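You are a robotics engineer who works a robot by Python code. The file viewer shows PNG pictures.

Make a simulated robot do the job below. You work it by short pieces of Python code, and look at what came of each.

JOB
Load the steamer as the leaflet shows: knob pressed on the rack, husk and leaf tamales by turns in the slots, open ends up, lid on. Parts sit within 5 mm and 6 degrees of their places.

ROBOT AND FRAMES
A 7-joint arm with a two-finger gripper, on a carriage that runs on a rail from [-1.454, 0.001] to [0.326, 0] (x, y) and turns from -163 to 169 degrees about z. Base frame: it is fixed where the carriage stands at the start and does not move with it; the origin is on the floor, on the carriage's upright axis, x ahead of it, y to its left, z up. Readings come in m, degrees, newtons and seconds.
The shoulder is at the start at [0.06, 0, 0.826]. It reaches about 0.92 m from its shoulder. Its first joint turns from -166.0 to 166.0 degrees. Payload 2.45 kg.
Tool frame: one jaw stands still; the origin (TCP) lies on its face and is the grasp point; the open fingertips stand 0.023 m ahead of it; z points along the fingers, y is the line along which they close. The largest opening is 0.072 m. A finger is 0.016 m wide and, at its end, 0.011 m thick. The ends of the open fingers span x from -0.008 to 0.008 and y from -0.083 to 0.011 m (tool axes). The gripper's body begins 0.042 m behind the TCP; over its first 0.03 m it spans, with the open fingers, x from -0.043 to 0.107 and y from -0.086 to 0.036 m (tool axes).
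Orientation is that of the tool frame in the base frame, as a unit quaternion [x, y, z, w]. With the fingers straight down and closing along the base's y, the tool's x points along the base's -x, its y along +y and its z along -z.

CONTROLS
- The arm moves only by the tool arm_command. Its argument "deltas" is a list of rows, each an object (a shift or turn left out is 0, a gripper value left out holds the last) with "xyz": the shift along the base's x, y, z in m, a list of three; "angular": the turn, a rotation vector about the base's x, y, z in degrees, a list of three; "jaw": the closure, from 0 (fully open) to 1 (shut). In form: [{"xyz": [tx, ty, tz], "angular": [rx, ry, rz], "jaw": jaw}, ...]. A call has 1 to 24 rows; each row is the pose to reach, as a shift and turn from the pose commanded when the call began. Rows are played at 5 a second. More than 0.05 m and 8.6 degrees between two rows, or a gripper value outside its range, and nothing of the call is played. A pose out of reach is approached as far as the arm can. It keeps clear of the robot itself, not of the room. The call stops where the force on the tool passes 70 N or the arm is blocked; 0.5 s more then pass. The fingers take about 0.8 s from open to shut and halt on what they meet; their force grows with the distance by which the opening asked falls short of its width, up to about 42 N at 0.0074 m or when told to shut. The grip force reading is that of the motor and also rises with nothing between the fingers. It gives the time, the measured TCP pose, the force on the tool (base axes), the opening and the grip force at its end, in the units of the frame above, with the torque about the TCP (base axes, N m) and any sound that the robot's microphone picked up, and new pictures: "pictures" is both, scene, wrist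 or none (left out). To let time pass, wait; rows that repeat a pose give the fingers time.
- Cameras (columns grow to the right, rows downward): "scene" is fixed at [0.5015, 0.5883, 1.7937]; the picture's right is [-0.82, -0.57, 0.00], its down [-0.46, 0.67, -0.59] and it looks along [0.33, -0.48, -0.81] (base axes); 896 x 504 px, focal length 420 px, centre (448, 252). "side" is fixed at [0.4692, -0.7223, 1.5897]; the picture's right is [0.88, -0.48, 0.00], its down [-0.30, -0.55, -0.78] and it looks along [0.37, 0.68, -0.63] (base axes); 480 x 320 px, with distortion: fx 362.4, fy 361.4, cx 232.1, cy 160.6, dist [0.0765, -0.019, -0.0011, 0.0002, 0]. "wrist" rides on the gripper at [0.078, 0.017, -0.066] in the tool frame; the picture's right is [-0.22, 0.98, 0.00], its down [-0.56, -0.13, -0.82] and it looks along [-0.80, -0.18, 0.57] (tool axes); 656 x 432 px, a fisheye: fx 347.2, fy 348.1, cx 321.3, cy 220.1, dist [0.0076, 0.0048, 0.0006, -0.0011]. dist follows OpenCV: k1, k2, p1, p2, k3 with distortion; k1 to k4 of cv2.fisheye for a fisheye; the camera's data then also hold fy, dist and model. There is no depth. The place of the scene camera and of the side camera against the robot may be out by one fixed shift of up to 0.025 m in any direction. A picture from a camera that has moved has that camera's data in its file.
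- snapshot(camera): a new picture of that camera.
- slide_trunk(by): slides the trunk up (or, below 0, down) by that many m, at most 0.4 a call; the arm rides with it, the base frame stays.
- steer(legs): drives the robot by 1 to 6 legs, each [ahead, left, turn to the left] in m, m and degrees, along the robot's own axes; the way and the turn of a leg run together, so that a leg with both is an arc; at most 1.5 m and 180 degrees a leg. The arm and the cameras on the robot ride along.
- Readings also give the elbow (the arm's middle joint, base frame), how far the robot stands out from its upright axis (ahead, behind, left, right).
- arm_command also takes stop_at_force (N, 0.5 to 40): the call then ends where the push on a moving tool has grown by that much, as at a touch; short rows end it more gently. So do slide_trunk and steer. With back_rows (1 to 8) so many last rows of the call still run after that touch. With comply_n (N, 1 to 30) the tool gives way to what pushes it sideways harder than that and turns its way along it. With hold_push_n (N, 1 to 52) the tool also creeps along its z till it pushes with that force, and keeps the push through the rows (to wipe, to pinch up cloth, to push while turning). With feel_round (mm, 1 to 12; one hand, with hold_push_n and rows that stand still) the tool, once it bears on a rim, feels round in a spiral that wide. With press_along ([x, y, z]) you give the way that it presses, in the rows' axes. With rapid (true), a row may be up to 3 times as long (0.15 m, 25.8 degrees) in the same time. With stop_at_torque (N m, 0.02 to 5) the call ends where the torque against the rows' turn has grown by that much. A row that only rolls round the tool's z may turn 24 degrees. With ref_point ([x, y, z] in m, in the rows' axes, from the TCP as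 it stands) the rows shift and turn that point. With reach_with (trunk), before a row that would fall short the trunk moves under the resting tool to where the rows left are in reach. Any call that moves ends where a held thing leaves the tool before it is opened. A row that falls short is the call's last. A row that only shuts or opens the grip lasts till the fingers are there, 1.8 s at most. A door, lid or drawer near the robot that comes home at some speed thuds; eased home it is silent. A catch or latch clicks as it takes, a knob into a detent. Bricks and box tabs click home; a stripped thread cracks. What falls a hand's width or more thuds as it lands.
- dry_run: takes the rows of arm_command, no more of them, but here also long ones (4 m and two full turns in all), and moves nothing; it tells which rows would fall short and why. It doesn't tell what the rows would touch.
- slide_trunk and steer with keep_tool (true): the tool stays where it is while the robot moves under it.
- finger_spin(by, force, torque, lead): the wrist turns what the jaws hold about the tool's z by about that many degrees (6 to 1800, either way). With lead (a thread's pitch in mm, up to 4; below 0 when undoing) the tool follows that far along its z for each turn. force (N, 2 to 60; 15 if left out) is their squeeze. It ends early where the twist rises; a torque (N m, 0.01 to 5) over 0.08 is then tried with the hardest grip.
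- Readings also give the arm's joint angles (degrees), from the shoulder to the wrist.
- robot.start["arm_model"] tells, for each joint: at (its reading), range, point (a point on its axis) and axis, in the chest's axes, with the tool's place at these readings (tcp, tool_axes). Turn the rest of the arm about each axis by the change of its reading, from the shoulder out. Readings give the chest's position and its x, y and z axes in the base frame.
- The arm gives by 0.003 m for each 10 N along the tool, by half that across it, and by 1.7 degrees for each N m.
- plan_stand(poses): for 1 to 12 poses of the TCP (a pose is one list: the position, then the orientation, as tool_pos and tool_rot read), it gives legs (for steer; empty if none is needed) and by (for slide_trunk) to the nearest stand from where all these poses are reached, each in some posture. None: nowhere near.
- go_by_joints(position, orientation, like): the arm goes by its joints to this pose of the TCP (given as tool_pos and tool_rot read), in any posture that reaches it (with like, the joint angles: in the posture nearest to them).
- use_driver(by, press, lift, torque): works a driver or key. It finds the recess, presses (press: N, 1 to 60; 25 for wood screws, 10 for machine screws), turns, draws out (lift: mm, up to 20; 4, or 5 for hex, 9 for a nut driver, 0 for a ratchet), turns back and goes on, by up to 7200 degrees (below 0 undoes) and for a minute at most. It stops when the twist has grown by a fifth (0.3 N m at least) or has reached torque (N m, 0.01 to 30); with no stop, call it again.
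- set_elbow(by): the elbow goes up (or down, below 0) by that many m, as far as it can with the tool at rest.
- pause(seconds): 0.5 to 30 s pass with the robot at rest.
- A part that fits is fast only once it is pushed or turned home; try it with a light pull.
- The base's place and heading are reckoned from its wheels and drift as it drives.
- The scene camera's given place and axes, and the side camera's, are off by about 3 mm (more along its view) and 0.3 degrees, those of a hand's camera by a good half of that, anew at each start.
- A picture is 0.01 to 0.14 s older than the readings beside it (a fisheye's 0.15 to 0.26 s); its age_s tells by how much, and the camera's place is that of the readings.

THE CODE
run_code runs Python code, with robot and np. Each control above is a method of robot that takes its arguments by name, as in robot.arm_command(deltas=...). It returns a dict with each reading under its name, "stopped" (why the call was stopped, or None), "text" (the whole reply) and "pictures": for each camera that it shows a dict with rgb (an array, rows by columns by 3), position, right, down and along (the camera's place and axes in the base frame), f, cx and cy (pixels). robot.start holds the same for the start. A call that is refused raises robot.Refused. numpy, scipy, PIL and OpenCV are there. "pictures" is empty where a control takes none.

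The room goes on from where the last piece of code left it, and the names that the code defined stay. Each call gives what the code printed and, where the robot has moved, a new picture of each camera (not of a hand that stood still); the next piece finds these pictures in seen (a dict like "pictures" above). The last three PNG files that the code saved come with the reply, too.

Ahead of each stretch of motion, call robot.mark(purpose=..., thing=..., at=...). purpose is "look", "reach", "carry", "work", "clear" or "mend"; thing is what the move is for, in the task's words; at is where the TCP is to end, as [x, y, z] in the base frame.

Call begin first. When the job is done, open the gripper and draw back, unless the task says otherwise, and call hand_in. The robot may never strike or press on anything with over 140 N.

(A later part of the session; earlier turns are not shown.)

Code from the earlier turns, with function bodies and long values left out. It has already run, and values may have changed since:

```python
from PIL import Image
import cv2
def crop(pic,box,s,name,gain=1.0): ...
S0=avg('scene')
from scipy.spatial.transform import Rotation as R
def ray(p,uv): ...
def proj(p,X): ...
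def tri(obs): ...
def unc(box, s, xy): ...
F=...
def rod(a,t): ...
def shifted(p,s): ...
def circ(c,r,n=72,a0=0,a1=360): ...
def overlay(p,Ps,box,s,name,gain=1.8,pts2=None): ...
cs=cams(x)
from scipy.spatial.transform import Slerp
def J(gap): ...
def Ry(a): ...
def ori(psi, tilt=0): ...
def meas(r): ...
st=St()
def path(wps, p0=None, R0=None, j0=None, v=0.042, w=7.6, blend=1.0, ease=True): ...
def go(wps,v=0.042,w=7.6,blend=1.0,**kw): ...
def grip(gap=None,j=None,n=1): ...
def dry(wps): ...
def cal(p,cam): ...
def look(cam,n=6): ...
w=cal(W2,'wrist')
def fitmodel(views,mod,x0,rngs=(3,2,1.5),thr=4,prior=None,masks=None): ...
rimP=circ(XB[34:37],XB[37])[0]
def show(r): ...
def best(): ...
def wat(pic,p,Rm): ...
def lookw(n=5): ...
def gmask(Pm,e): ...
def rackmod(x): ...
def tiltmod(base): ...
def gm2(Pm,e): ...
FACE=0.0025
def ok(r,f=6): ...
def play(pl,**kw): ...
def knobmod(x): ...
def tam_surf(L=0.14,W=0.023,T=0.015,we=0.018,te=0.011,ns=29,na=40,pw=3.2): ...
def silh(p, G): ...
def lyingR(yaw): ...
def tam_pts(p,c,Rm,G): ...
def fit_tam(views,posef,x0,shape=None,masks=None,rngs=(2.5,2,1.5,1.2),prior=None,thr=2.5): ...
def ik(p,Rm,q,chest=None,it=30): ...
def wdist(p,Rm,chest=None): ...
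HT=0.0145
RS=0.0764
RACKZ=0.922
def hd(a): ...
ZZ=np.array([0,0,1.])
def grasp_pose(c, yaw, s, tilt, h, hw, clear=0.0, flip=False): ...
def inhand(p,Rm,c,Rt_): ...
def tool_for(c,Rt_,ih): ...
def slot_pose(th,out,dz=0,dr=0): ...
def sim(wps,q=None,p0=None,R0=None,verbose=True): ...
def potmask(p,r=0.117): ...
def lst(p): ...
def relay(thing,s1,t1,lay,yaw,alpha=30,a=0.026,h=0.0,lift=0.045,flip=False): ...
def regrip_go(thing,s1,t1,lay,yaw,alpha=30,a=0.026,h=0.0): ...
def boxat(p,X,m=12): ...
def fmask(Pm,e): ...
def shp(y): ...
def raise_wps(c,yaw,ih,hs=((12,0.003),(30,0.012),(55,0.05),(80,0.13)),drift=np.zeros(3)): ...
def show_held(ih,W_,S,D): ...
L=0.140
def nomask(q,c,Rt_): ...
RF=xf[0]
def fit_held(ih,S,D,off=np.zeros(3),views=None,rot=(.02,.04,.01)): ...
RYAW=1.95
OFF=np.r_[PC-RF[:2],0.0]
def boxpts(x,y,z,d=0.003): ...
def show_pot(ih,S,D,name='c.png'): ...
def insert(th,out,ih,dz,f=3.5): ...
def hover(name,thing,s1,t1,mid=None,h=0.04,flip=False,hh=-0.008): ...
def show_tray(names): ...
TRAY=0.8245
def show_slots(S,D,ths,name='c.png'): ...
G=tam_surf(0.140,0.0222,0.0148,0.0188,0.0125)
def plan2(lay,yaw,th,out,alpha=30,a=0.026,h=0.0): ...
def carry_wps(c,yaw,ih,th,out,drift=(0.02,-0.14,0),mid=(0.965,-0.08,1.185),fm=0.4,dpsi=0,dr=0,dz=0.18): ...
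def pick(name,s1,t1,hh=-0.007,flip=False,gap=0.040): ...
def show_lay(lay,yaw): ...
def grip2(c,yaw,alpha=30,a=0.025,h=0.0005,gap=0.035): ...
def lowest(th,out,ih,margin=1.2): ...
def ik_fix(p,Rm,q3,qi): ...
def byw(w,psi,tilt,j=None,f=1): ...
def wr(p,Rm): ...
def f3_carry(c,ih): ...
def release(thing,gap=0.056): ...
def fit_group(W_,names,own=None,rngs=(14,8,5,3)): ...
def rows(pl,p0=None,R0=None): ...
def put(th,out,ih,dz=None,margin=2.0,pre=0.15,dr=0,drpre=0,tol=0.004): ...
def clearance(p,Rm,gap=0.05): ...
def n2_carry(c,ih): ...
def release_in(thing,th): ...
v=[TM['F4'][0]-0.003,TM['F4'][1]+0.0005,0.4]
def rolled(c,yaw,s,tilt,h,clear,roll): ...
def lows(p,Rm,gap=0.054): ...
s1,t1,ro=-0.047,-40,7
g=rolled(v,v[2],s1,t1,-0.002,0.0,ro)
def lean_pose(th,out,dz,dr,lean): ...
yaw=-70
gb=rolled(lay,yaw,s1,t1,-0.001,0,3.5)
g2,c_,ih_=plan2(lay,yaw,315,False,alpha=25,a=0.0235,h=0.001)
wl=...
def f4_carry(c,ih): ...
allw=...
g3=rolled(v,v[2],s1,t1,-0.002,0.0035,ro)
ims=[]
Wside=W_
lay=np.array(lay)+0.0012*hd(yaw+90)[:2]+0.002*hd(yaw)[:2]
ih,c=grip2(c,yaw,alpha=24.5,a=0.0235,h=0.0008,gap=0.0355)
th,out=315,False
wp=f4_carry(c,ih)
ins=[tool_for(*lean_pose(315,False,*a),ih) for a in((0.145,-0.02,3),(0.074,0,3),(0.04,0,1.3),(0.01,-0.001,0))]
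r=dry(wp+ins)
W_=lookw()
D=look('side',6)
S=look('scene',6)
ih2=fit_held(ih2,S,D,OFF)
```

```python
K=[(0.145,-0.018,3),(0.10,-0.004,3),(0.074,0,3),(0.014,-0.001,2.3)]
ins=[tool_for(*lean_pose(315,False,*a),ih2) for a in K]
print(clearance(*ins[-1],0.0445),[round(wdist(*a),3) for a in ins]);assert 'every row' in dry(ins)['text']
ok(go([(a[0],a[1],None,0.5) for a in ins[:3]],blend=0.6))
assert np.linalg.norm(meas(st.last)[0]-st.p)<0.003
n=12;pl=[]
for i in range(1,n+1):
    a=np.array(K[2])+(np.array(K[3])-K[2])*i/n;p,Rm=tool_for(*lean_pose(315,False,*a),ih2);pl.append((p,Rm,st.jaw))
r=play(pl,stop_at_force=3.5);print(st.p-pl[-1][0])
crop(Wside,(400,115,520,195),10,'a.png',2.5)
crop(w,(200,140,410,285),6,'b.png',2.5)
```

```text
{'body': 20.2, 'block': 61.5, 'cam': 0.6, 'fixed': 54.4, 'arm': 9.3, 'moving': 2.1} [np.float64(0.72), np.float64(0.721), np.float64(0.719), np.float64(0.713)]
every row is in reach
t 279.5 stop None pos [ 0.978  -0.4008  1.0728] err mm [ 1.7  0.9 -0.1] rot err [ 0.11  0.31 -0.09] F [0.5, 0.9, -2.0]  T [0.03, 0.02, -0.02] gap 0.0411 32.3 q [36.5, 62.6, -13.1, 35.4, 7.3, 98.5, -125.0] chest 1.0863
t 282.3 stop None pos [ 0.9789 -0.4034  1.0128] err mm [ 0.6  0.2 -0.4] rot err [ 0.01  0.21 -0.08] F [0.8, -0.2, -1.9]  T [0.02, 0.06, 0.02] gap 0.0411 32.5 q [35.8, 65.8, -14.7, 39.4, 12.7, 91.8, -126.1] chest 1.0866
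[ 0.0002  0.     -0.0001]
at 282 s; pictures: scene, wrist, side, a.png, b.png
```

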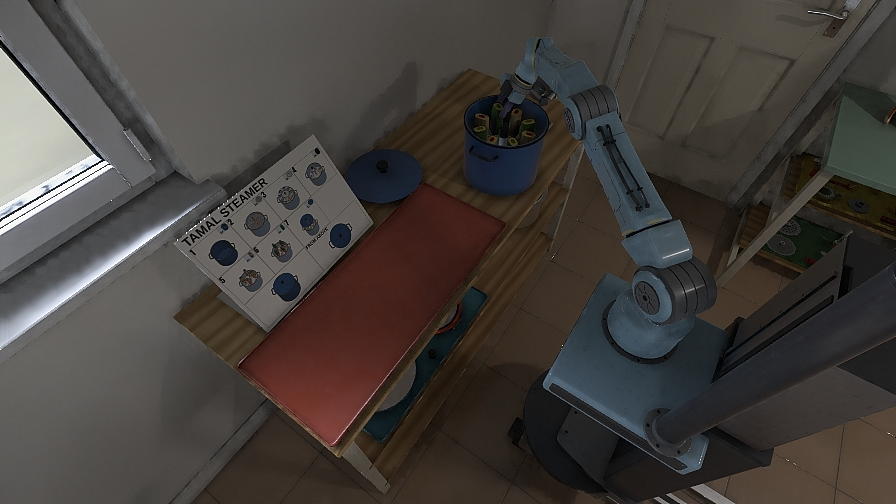

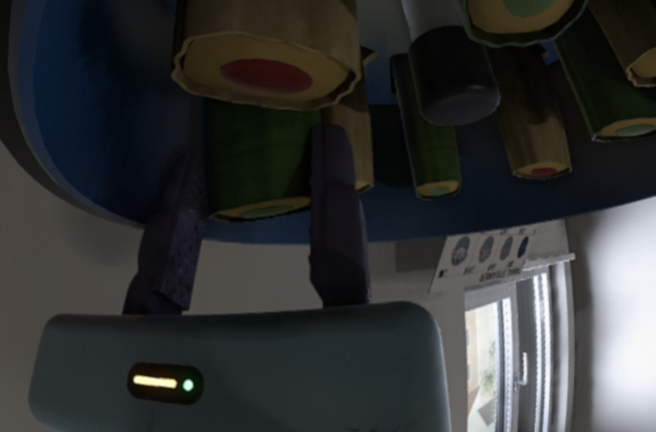

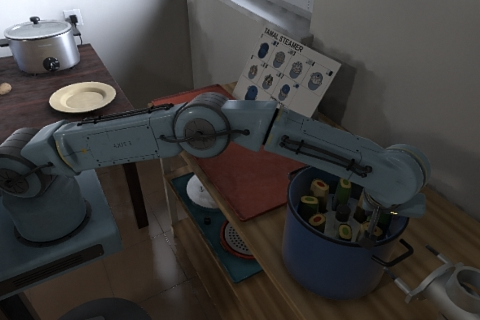

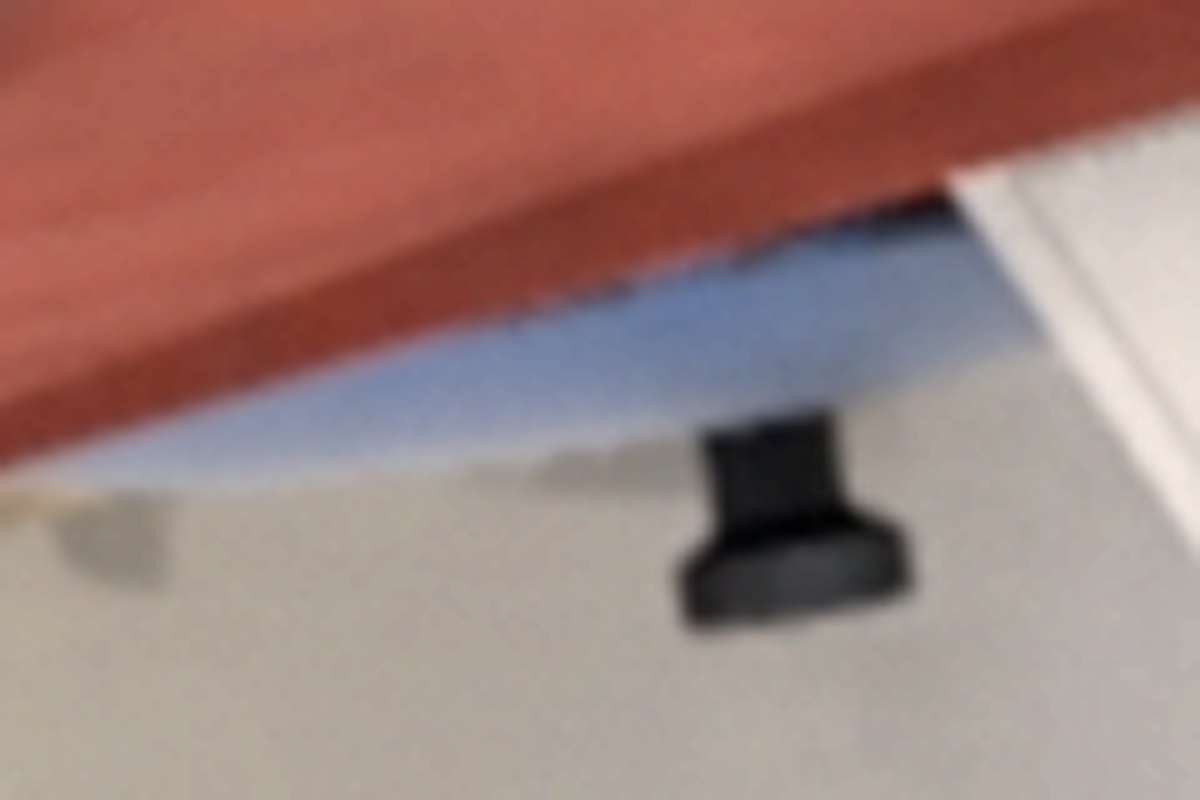

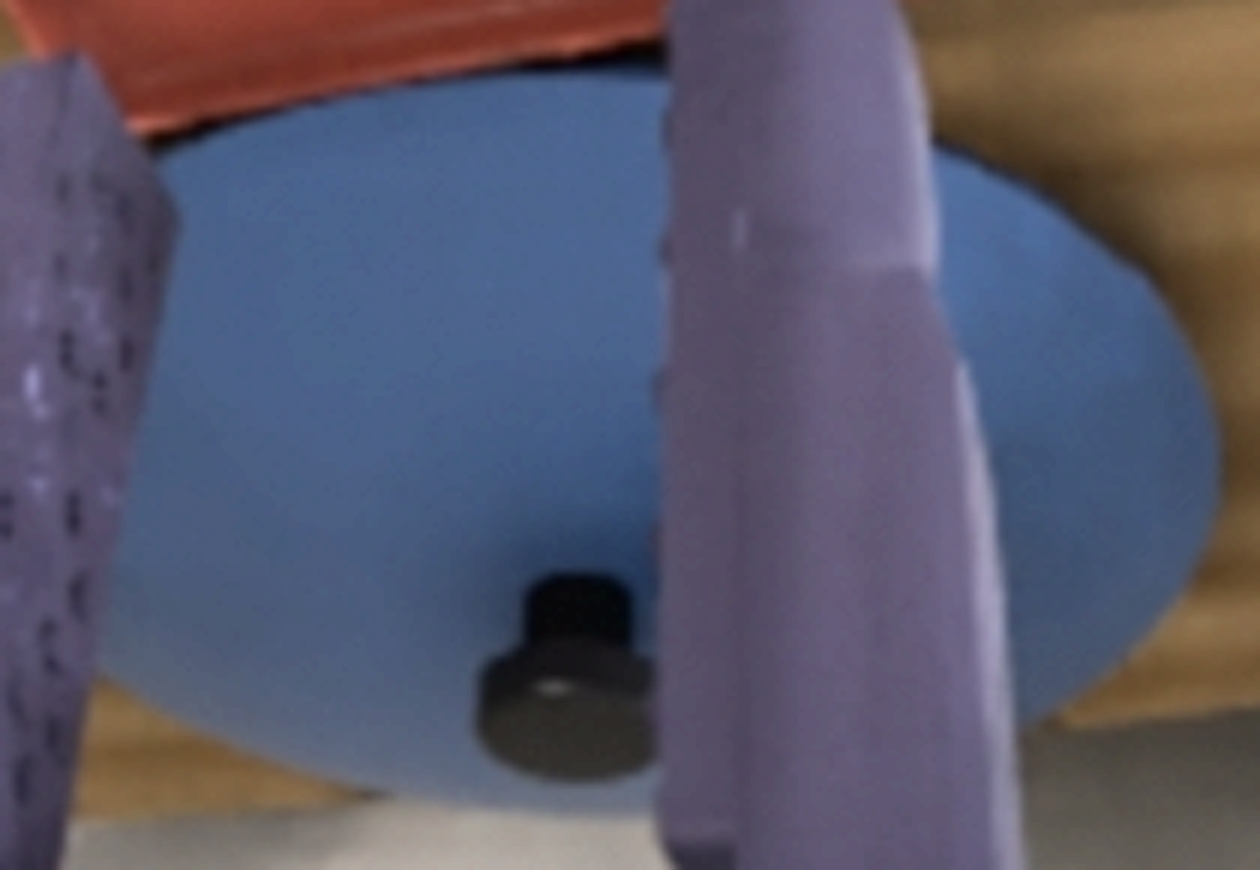

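```python
S=look('scene',6)
lf=fitmodel([cs[0],cs[1]],lambda x:circ(x[:3],x[3],120),[1.2436,-0.1243,0.829,0.125],rngs=(2,1.5,1),masks=[None,lambda Pm,e:e[:,1]<160]);print('lid edge fixed',lf);LF=lf[0]
obs=[(Wside,unc((400,115),10,(803,612))),(w,unc((200,140),6,(575,730))),(W_,unc((60,0),2.6,(712,203)))]
print('cap top wrist',tri(obs),'fixed',tri([(cs[0],F['lidknob'][0]),(cs[1],F['lidknob'][1])]))
d=np.linalg.norm(Wside['position']-[1.2436,-0.124,0.87])
ang=lambda a,b:np.arccos(ray(Wside,unc((400,115),10,a))[0]@ray(Wside,unc((400,115),10,b))[0])*d
print('cap dia',ang((680,600),(912,560)),'cap h',ang((677,568),(688,630)),'total h',ang((768,420),(803,612)))
KN=np.array([1.242,-0.1215,0.8665])
def lidpose(kn,psi,beta,clear=0,zt=0.012):
    Rm=ori(psi,-beta);return kn+Rm[:,1]*(0.018+FACE+clear)-zt*Rm[:,2],Rm
for psi in(72,76,82):
    for b in(47,49,51):
        g=lidpose(KN,psi,b);print(psi,b,round(wdist(*g),4),lows(*g)['cam'],end=' ');dry([(np.r_[st.p[:2]-[0.015,-0.015],1.085],st.R),(np.array([1.08,-0.2,1.08]),ori(105,-38)),(g[0]+[-0.02,0,0.08],g[1]),(g[0]+0.03*ZZ,g[1]),g])
```

```text
lid edge fixed (array([ 1.244 , -0.1255,  0.8309,  0.124 ]), 0.11, [107, 49])
cap top wrist (array([ 1.2422, -0.1231,  0.8767]), [0.0014, 0.0013, 0.0013]) fixed (array([ 1.2439, -0.1254,  0.8734]), [0.0007, 0.0007])
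cap dia 0.037199647737737394 cap h 0.009660950804738257 total h 0.02977873422516859
72 47 0.7387 [1.1263, -0.0522, 0.843] would fall short: row 4, 5 (row 4: the arm is stretched; short by 0.004 m and 0.0 degrees; the last pose is in reach with the trunk moved by -0.05 m; with reach_with the robot looks for a place from which the rows are in reach)
72 49 0.735 [1.1271, -0.0525, 0.8384] every row is in reach
72 51 0.7314 [1.1281, -0.0528, 0.8338] every row is in reach
76 47 0.7354 [1.1217, -0.0605, 0.843] every row is in reach
76 49 0.7316 [1.1226, -0.0607, 0.8384] every row is in reach
76 51 0.728 [1.1236, -0.061, 0.8338] every row is in reach
82 47 0.732 [1.116, -0.0734, 0.843] every row is in reach
82 49 0.7282 [1.1169, -0.0735, 0.8384] every row is in reach
82 51 0.7245 [1.1179, -0.0737, 0.8338] every row is in reach
at 282 s; pictures: scene, wrist, side
```

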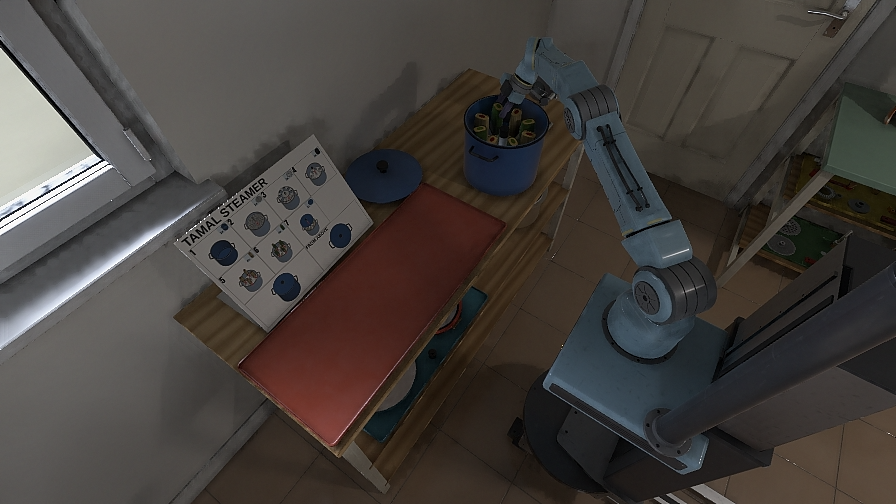

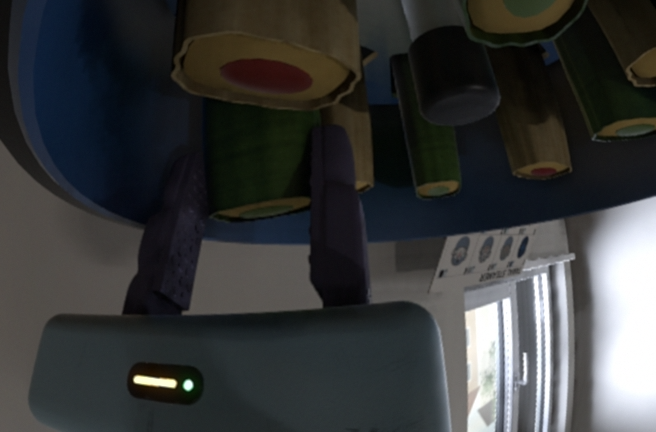

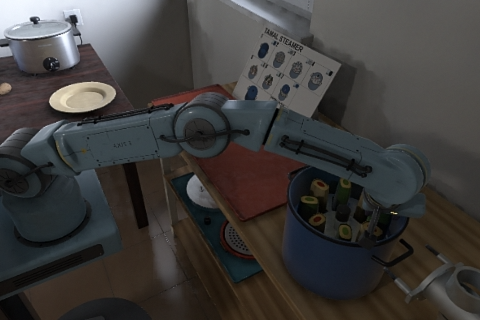

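```python
KN=np.array([1.2425,-0.1228,0.8695]);PS,BE=89,48
g=lidpose(KN,PS,BE);g4=lidpose(KN,PS,BE,0.006);e=hd(th)
wp=[(st.p+0.03*ZZ-0.0015*e,st.R,None,0.5),(np.r_[st.p[:2]-0.008*e[:2],1.08],st.R,None,0.7),(np.array([1.08,-0.17,1.085]),ori(108,-38),J(0.058)),(g4[0]+[-0.025,0,0.09],g4[1],None),(g4[0]+[-0.004,0,0.03],g4[1],None,0.5)]
sim(wp+[g]);assert 'every row' in dry(wp+[g])['text']
r=release_in("leaf tamale",th);assert r['finger_force']<2 and r['finger_gap']>0.0425
robot.mark(purpose="reach",thing="lid",at=lst(g[0]));go(wp)
W_=lookw();D=look('side',6);S=look('scene',6);show_slots(S,D,range(0,360,45))
overlay(W_,[circ(KN+0.0048*ZZ,0.0183,40)[0],circ(KN-0.0048*ZZ,0.0183,40)[0],circ([KN[0],KN[1],0.831],0.124,120)[0]],(0,0,600,300),2.6,'a.png',2.2)
```

```text
[ 0.977 -0.402  1.043] q [  36   64  -15   38   11   96 -126] step 4 err 0.0000 wd 0.716
[ 0.973 -0.398  1.08 ] q [  36   61  -15   37    9  100 -126] step 4 err 0.0000 wd 0.717
[ 1.08  -0.17   1.085] q [ 10  47 -17  71  41  51 -84] step 11 err 0.0000 wd 0.642
[ 1.209 -0.096  0.968] q [  0  70 -23  48  53  26 -52] step 11 err 0.0000 wd 0.698
[ 1.23  -0.096  0.908] q [  1  81 -26  34  49  28 -44] step 9 err 0.0000 wd 0.721
[ 1.234 -0.102  0.878] q [  3  87 -28  26  47  30 -40] step 8 err 0.0000 wd 0.729
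every row is in reach
t 283.2 stop None pos [ 0.9792 -0.4022  1.0135] err mm [1.5 0.5 0.4] rot err [ 0.08  0.14 -0.05] F [-0.3, 0.4, 0.4]  T [0.03, 0.0, -0.01] gap 0.0443 0.2 q [35.7, 65.5, -14.6, 39.9, 12.8, 91.5, -126.1] chest 1.0866
t 287.4 stop None pos [ 1.2299 -0.0957  0.9079] err mm [-0.2  0.4  0.4] rot err [ 0.05 -0.22  0.34] F [0.0, -0.3, -0.7]  T [0.01, 0.0, 0.04] gap 0.0577 0.0 q [0.2, 81.2, -29.0, 34.2, 53.9, 28.9, -46.5] chest 1.0858
at 287 s; pictures: scene, wrist, side, c.png, a.png
```

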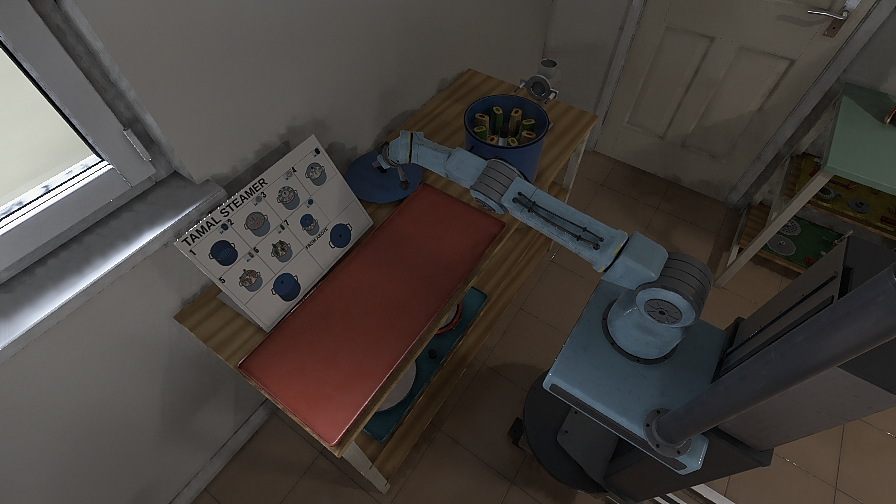

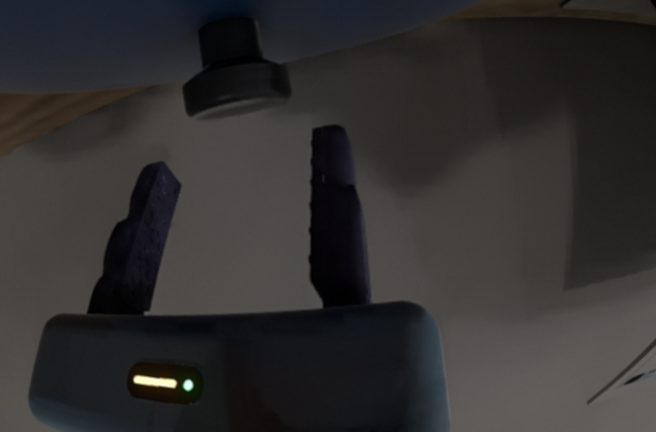

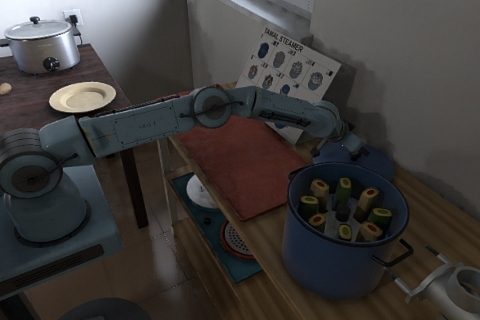

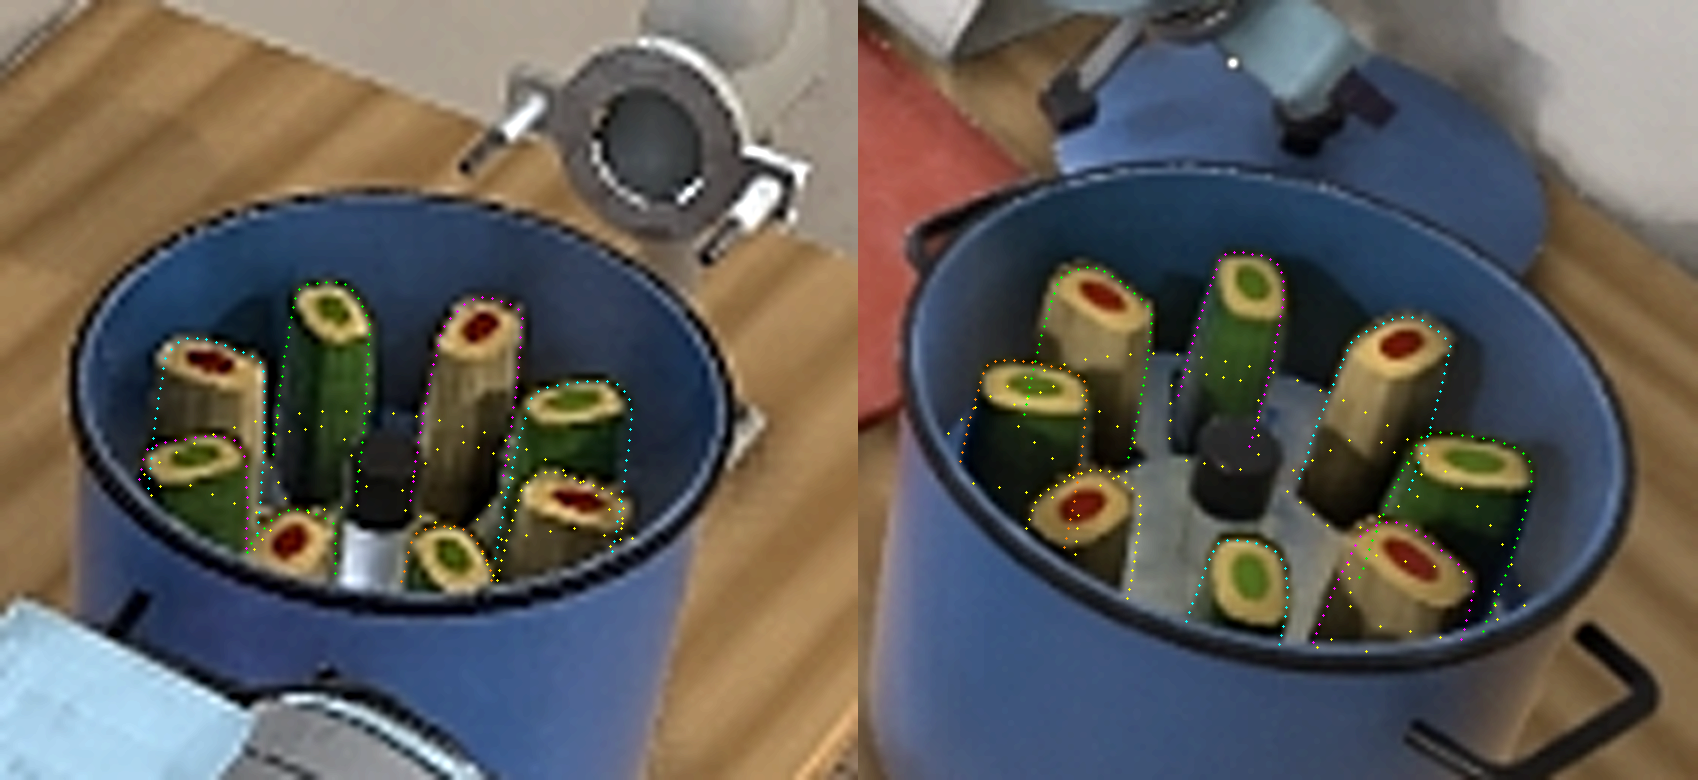

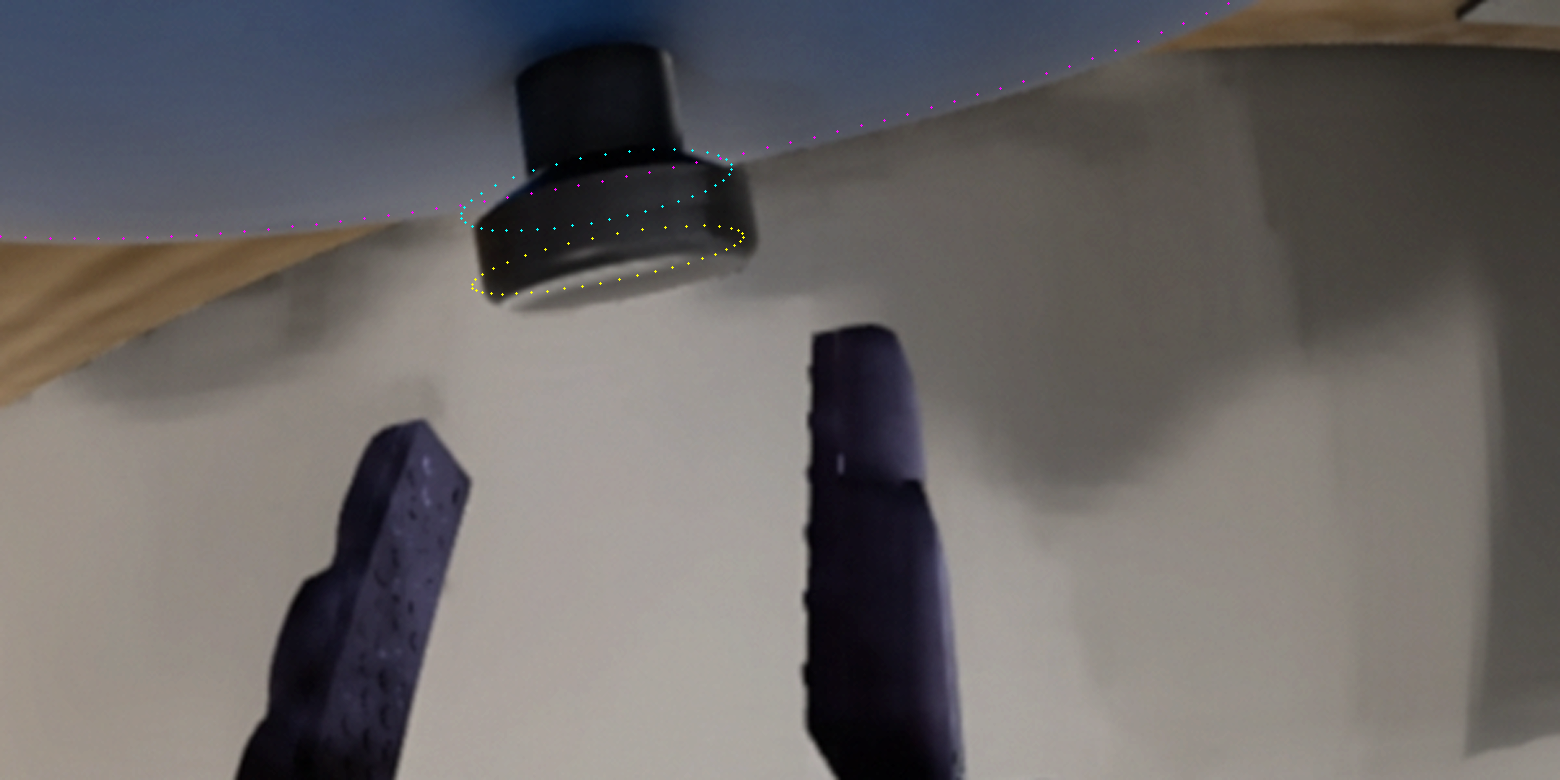

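```python
sp={0:(208,361),45:(194,455),90:(288,541),135:(453,555),180:(575,499),225:(575,400),270:(481,326),315:(329,310)}
dp={0:(1401,344),45:(1250,282),90:(1102,295),135:(1032,385),180:(1081,506),225:(1249,578),270:(1411,559),315:(1473,461)}
for t in sp:
    X,_=tri([(S,unc((455,70),7.8,sp[t])),(D,unc((280,135),6,(dp[t][0]-858,dp[t][1])))]);print(t,np.round((X[:2]-RF[:2]-RS*hd(t+RYAW)[:2])*1000,1),round(X[2],4))
KN=np.array([1.2425,-0.121,0.8710])
g=lidpose(KN,PS,BE,0.0005);g4=lidpose(KN,PS,BE,0.005)
offk=g[0]-KN
wl=[(g[0]+[-0.003,0,0.03],g[1],None,0.5),(np.array([1.19,-0.145,1.095])+offk,g[1],None,0.9),(np.array([0.9485,-0.359,1.10])+offk,g[1],None,0.85),(np.array([0.9485,-0.359,1.085])+offk,g[1],None,0.4)]
fin=(np.array([0.9485,-0.359,1.06])+offk,g[1]);sim([g]+wl+[fin]);assert 'every row' in dry([g]+wl+[fin])['text']
ok(go([(g4[0]+0.014*ZZ,g4[1],None,0.3),(g[0],g[1],J(0.048),0.22)],blend=0.4))
r=grip(j=1.0);assert 0.031<r['finger_gap']<0.040
robot.mark(purpose="carry",thing="lid",at=lst(fin[0]));go(wl)
W_=lookw();D=look('side',6);S=look('scene',6)
def lidmod(x):
    Pm,Tm=circ([0,0,0],0.124,120);M=R.from_rotvec([x[3],x[4],0]).as_matrix();return Pm@M.T+x[:3],Tm@M.T
xl=fitmodel([S,D],lidmod,[0.9495,-0.362,1.045,0,0],rngs=(2,1.5,1));print(xl);xl=xl[0]
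im=[overlay(q,[lidmod(xl)[0],rimP],b,s,None,2.4) for q,b,s in((S,(450,65,570,165),7.8),(D,(275,125,435,255),6))];Image.fromarray(np.hstack(im)).save('c.png')
```

```text
0 [2.  0.7] 0.9995
45 [ 0.2 -0. ] 1.0004
90 [0.5 1.7] 1.0
135 [-0.9 -0.3] 1.0008
180 [-2.   0.1] 0.9998
225 [1.8 1.1] 0.9999
270 [-0.6  1.6] 1.0004
315 [0.7 0.4] 0.9988
[ 1.234 -0.1    0.879] q [  2  87 -31  27  51  30 -41] step 8 err 0.0000 wd 0.728
[ 1.231 -0.1    0.909] q [  1  82 -30  33  53  30 -45] step 6 err 0.0000 wd 0.722
[ 1.181 -0.124  1.103] q [ -1  58 -31  53  47  39 -52] step 8 err 0.0000 wd 0.689
[ 0.94  -0.338  1.108] q [  26   36  -18   94   69   43 -110] step 10 err 0.0000 wd 0.559
[ 0.94  -0.338  1.093] q [  27   37  -18   94   72   43 -113] step 3 err 0.0000 wd 0.555
[ 0.94  -0.338  1.068] q [  27   39  -17   96   77   42 -118] step 5 err 0.0000 wd 0.550
every row is in reach
t 288.6 stop None pos [ 1.2344 -0.0998  0.8785] err mm [ 0.4  0.  -0.5] rot err [-0.05 -0.08 -0.05] F [-0.5, 0.7, -0.2]  T [0.02, -0.01, 0.01] gap 0.0481 0.1 q [1.5, 86.8, -31.8, 26.4, 52.0, 30.2, -41.3] chest 1.0858
t 289.3 stop None pos [ 1.2345 -0.0996  0.8797] err mm [0.4 0.2 0.9] rot err [-0.12 -0.17 -0.  ] F [-0.5, -0.5, 0.0] [0.07, -0.58, 0.06] T [-0.09, -0.02, -0.01] gap 0.0365 41.8 q [1.5, 86.8, -31.8, 26.4, 52.0, 30.1, -41.3] chest 1.0858
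t 293.6 stop None pos [ 0.939  -0.3392  1.0934] err mm [-1.  -1.4  0.4] rot err [ 0.06 -0.05  0.01] F [-0.1, -0.1, -4.8]  T [0.07, 0.07, 0.0] gap 0.0365 42.1 q [30.1, 36.0, -12.5, 94.6, 70.2, 39.6, -111.7] chest 1.0857
(array([ 0.9482, -0.361 ,  1.0445, -0.0008, -0.0112]), 0.18, [107, 95])
at 294 s; pictures: scene, wrist, side, c.png
```

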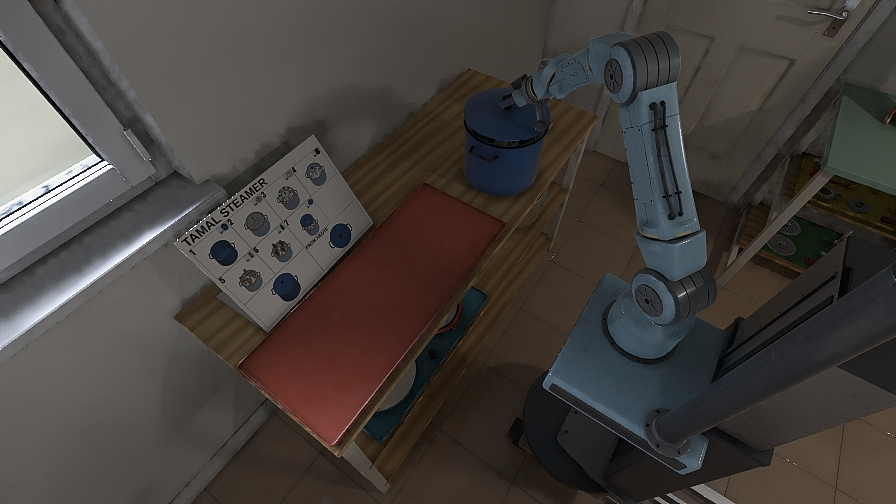

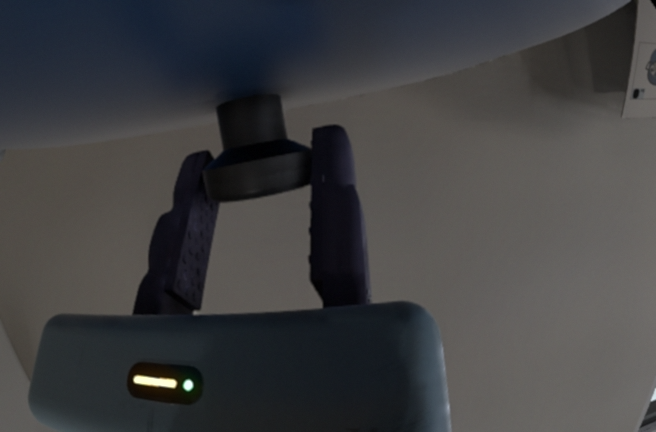

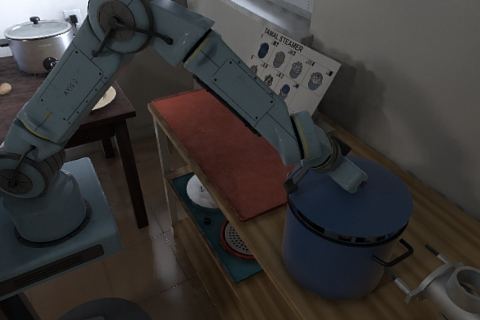

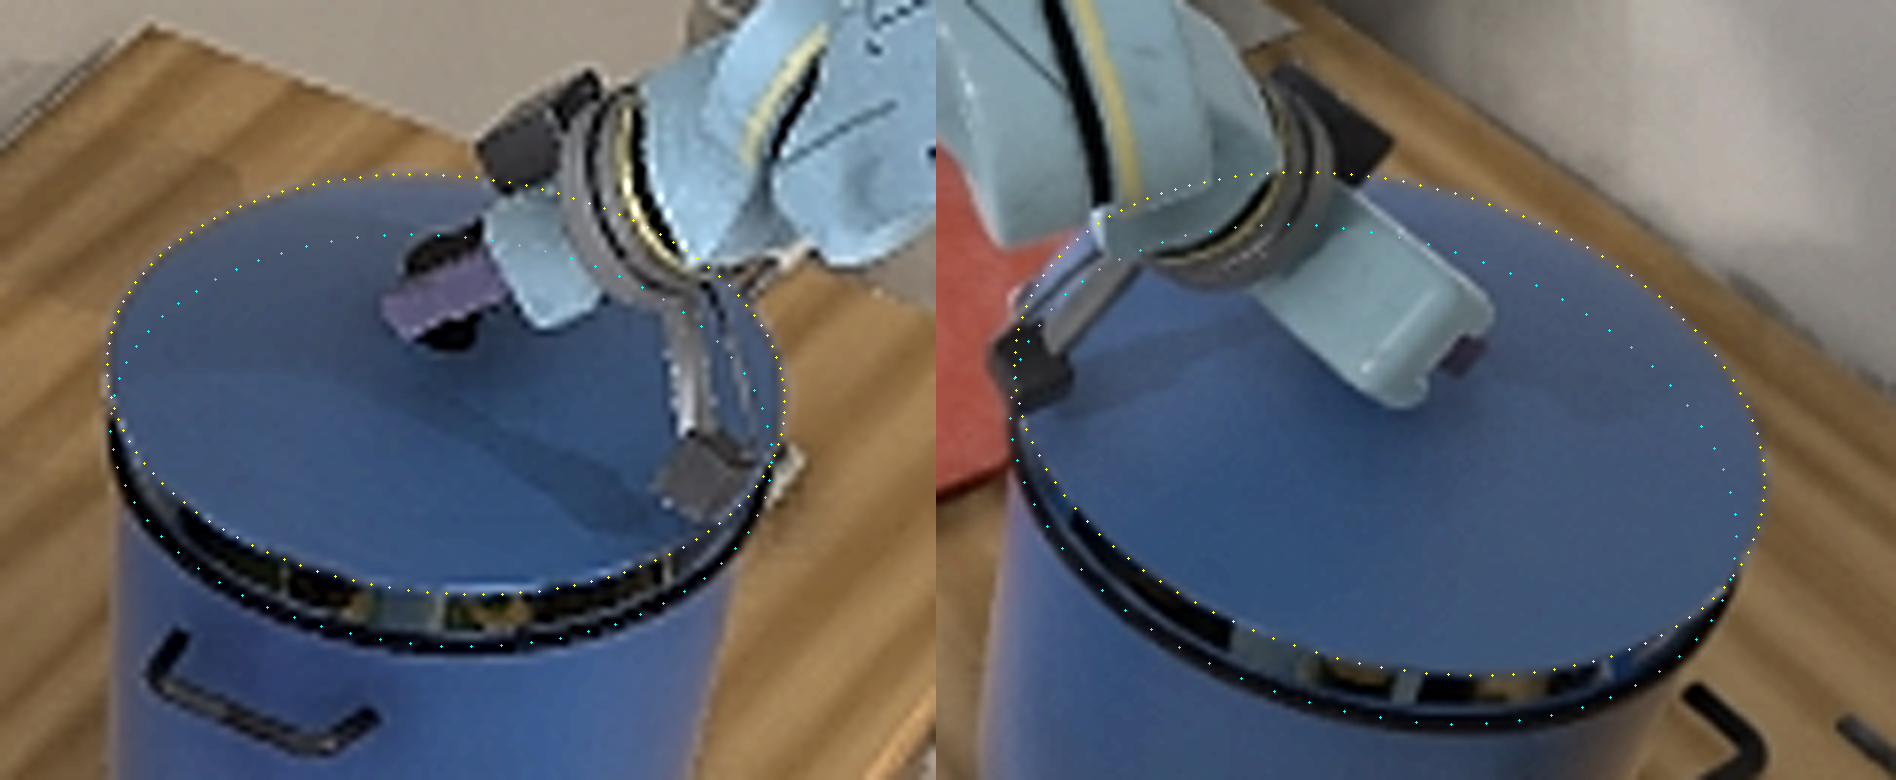

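```python
z0=st.p[2];p0=st.p+[-0.0004,-0.0005,0];Rl=Ry(0.35)@st.R
r=play([(p0+[0,0,-d],Rl,st.jaw) for d in [0.004,0.008]+list(np.arange(0.0105,0.031,0.0025))],stop_at_force=8.0)
print('went down',z0-meas(r)[0][2])
D=look('side',6);S=look('scene',6)
xl=fitmodel([S,D],lidmod,[0.948,-0.3615,1.0445-(z0-meas(r)[0][2]),0,0],rngs=(1.5,1.2,1));print(xl);xl=xl[0]
im=[overlay(q,[lidmod(xl)[0]],b,s,None,2.4) for q,b,s in((S,(450,65,570,165),7.8),(D,(275,125,435,255),6))];Image.fromarray(np.hstack(im)).save('c.png')
```

```text
t 296.1 stop stopped in row 10: the force on the tool changed by as much as was asked; the commanded pose now lies on the row's line, as far along as the tool got pos [ 0.9387 -0.3395  1.0712] err mm [-0.9 -1.1  0. ] rot err [-0.07 -0.04  0.05] F [1.0, -0.6, -2.5]  T [-0.02, -0.09, -0.05] gap 0.0365 42.2 q [31.0, 37.7, -11.1, 95.5, 73.8, 38.2, -115.6] chest 1.0856
went down 0.021843398631904876
(array([ 0.9478, -0.3617,  1.0229, -0.0027, -0.0113]), 0.13, [91, 92])
at 296 s; pictures: scene, wrist, side, c.png
```

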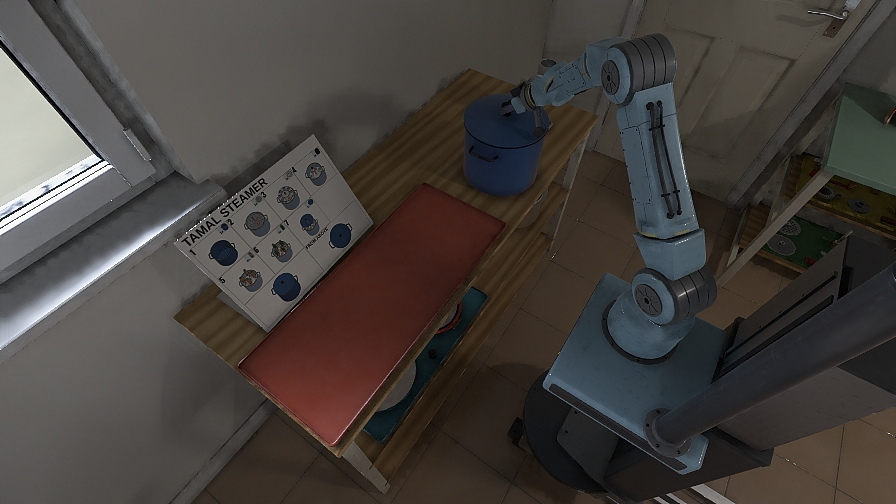

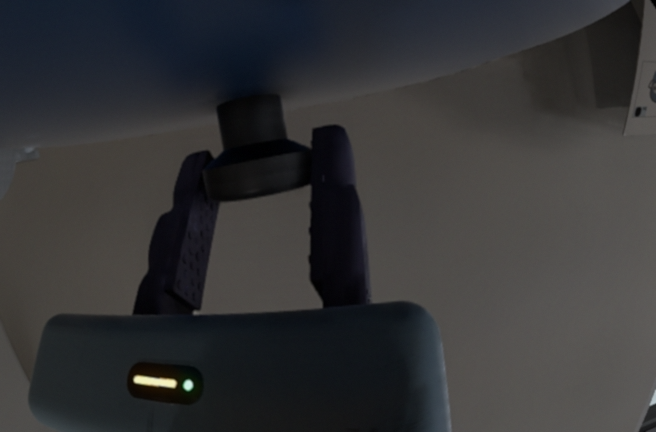

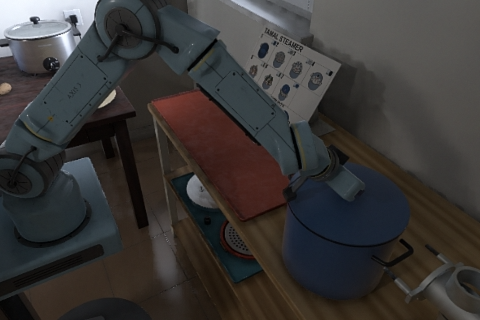

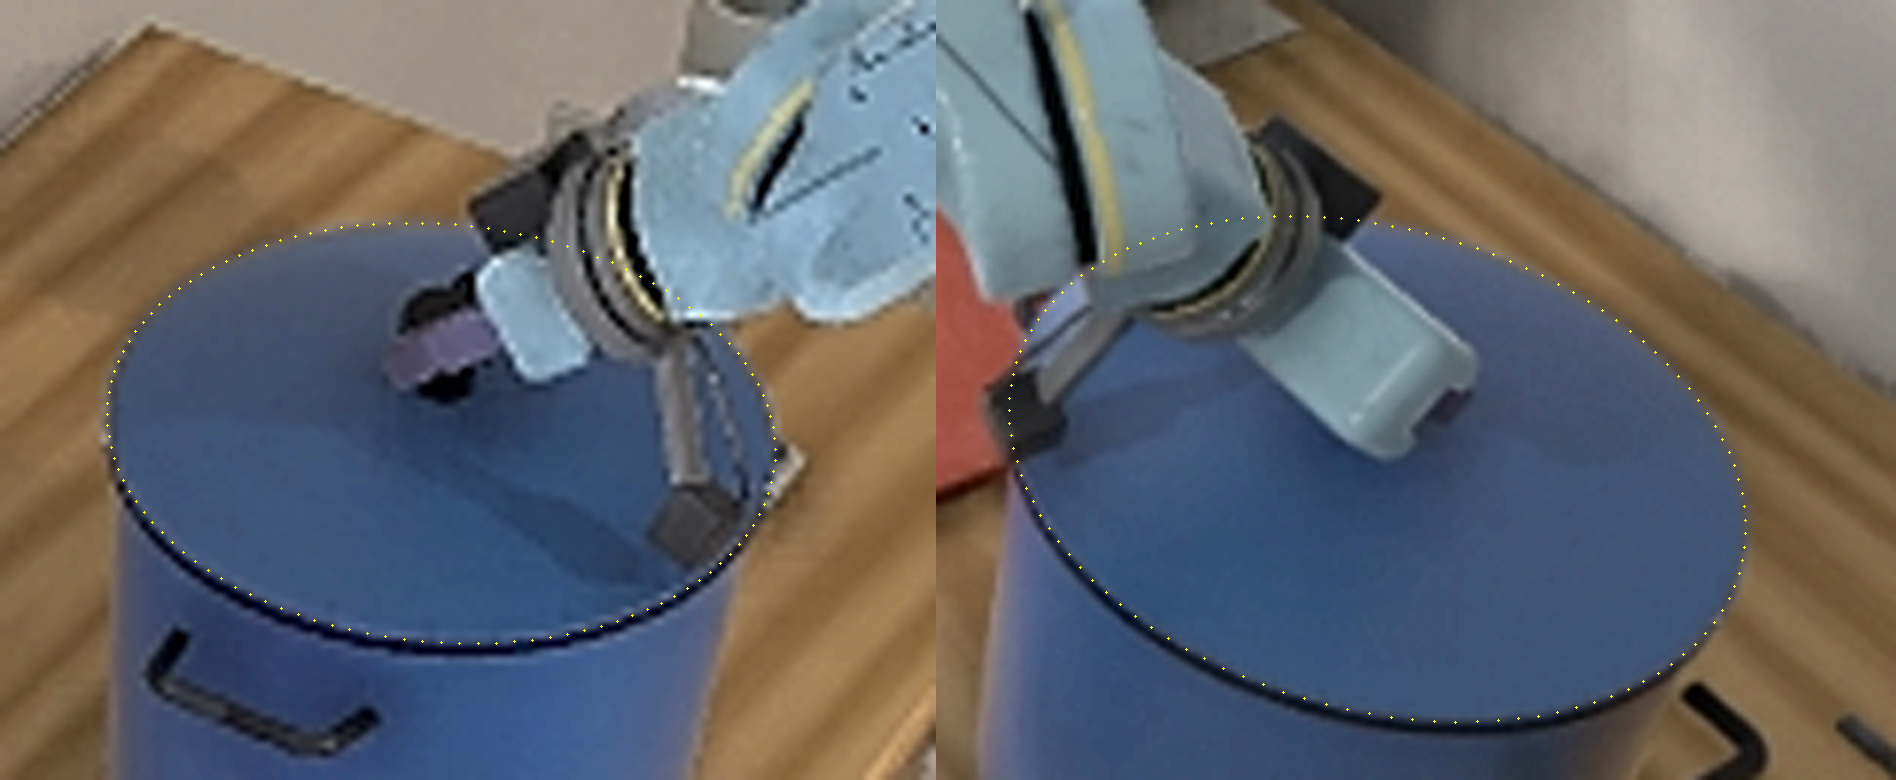

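```python
end=np.array([0.80,-0.22,1.22])
robot.mark(purpose="clear",thing="lid",at=lst(end))
play([(st.p+[0,0,-0.0005],st.R,J(0.05)),(st.p+[0,0,-0.0005],st.R,J(0.056))])
assert st.last['finger_gap']>0.045
go([(st.p+[0,0.004,0.003],None,None,0.2),(st.p+[-0.015,0.006,0.05],None,J(0.065),0.7),(end,ori(90,-30),0.0)],blend=0.7)
D=look('side',8);S=look('scene',8)
xl=fitmodel([S,D],lidmod,xl,rngs=(1.5,1.2,1));print(xl);xl=xl[0]
im=[overlay(q,[],b,s,None,2.4) for q,b,s in((S,(445,70,575,200),6),(D,(270,145,426,301),5))];Image.fromarray(np.hstack(im)).save('c.png')
d=np.abs(S['f32']/S['f32'].mean()-S0['f32']/S0['f32'].mean()).max(2)*120
Image.fromarray(cv2.resize(np.clip(d[40:500,160:620],0,255).astype(np.uint8),None,fx=2,fy=2)).save('a.png')
```

```text
t 297.1 stop None pos [ 0.9395 -0.3385  1.0706] err mm [ 0.2  0.2 -0.1] rot err [-0.04 -0.02  0.11] F [-0.1, -0.4, 0.2]  T [-0.01, -0.03, 0.0] gap 0.056 0.1 q [31.0, 37.8, -11.0, 95.6, 74.0, 38.2, -115.9] chest 1.0857
t 299.4 stop None pos [ 0.8011 -0.2212  1.2204] err mm [ 1.1 -1.2  0.4] rot err [ 0.   -0.03 -0.05] F [-0.3, -0.9, -0.4]  T [0.0, 0.01, 0.02] gap 0.0718 0.1 q [9.7, 7.6, -26.9, 109.0, 17.5, 50.1, -67.6] chest 1.0857
(array([ 0.9479, -0.3618,  1.0231, -0.0014, -0.0092]), 0.18, [106, 115])
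at 299 s; pictures: scene, wrist, side, c.png, a.png
```

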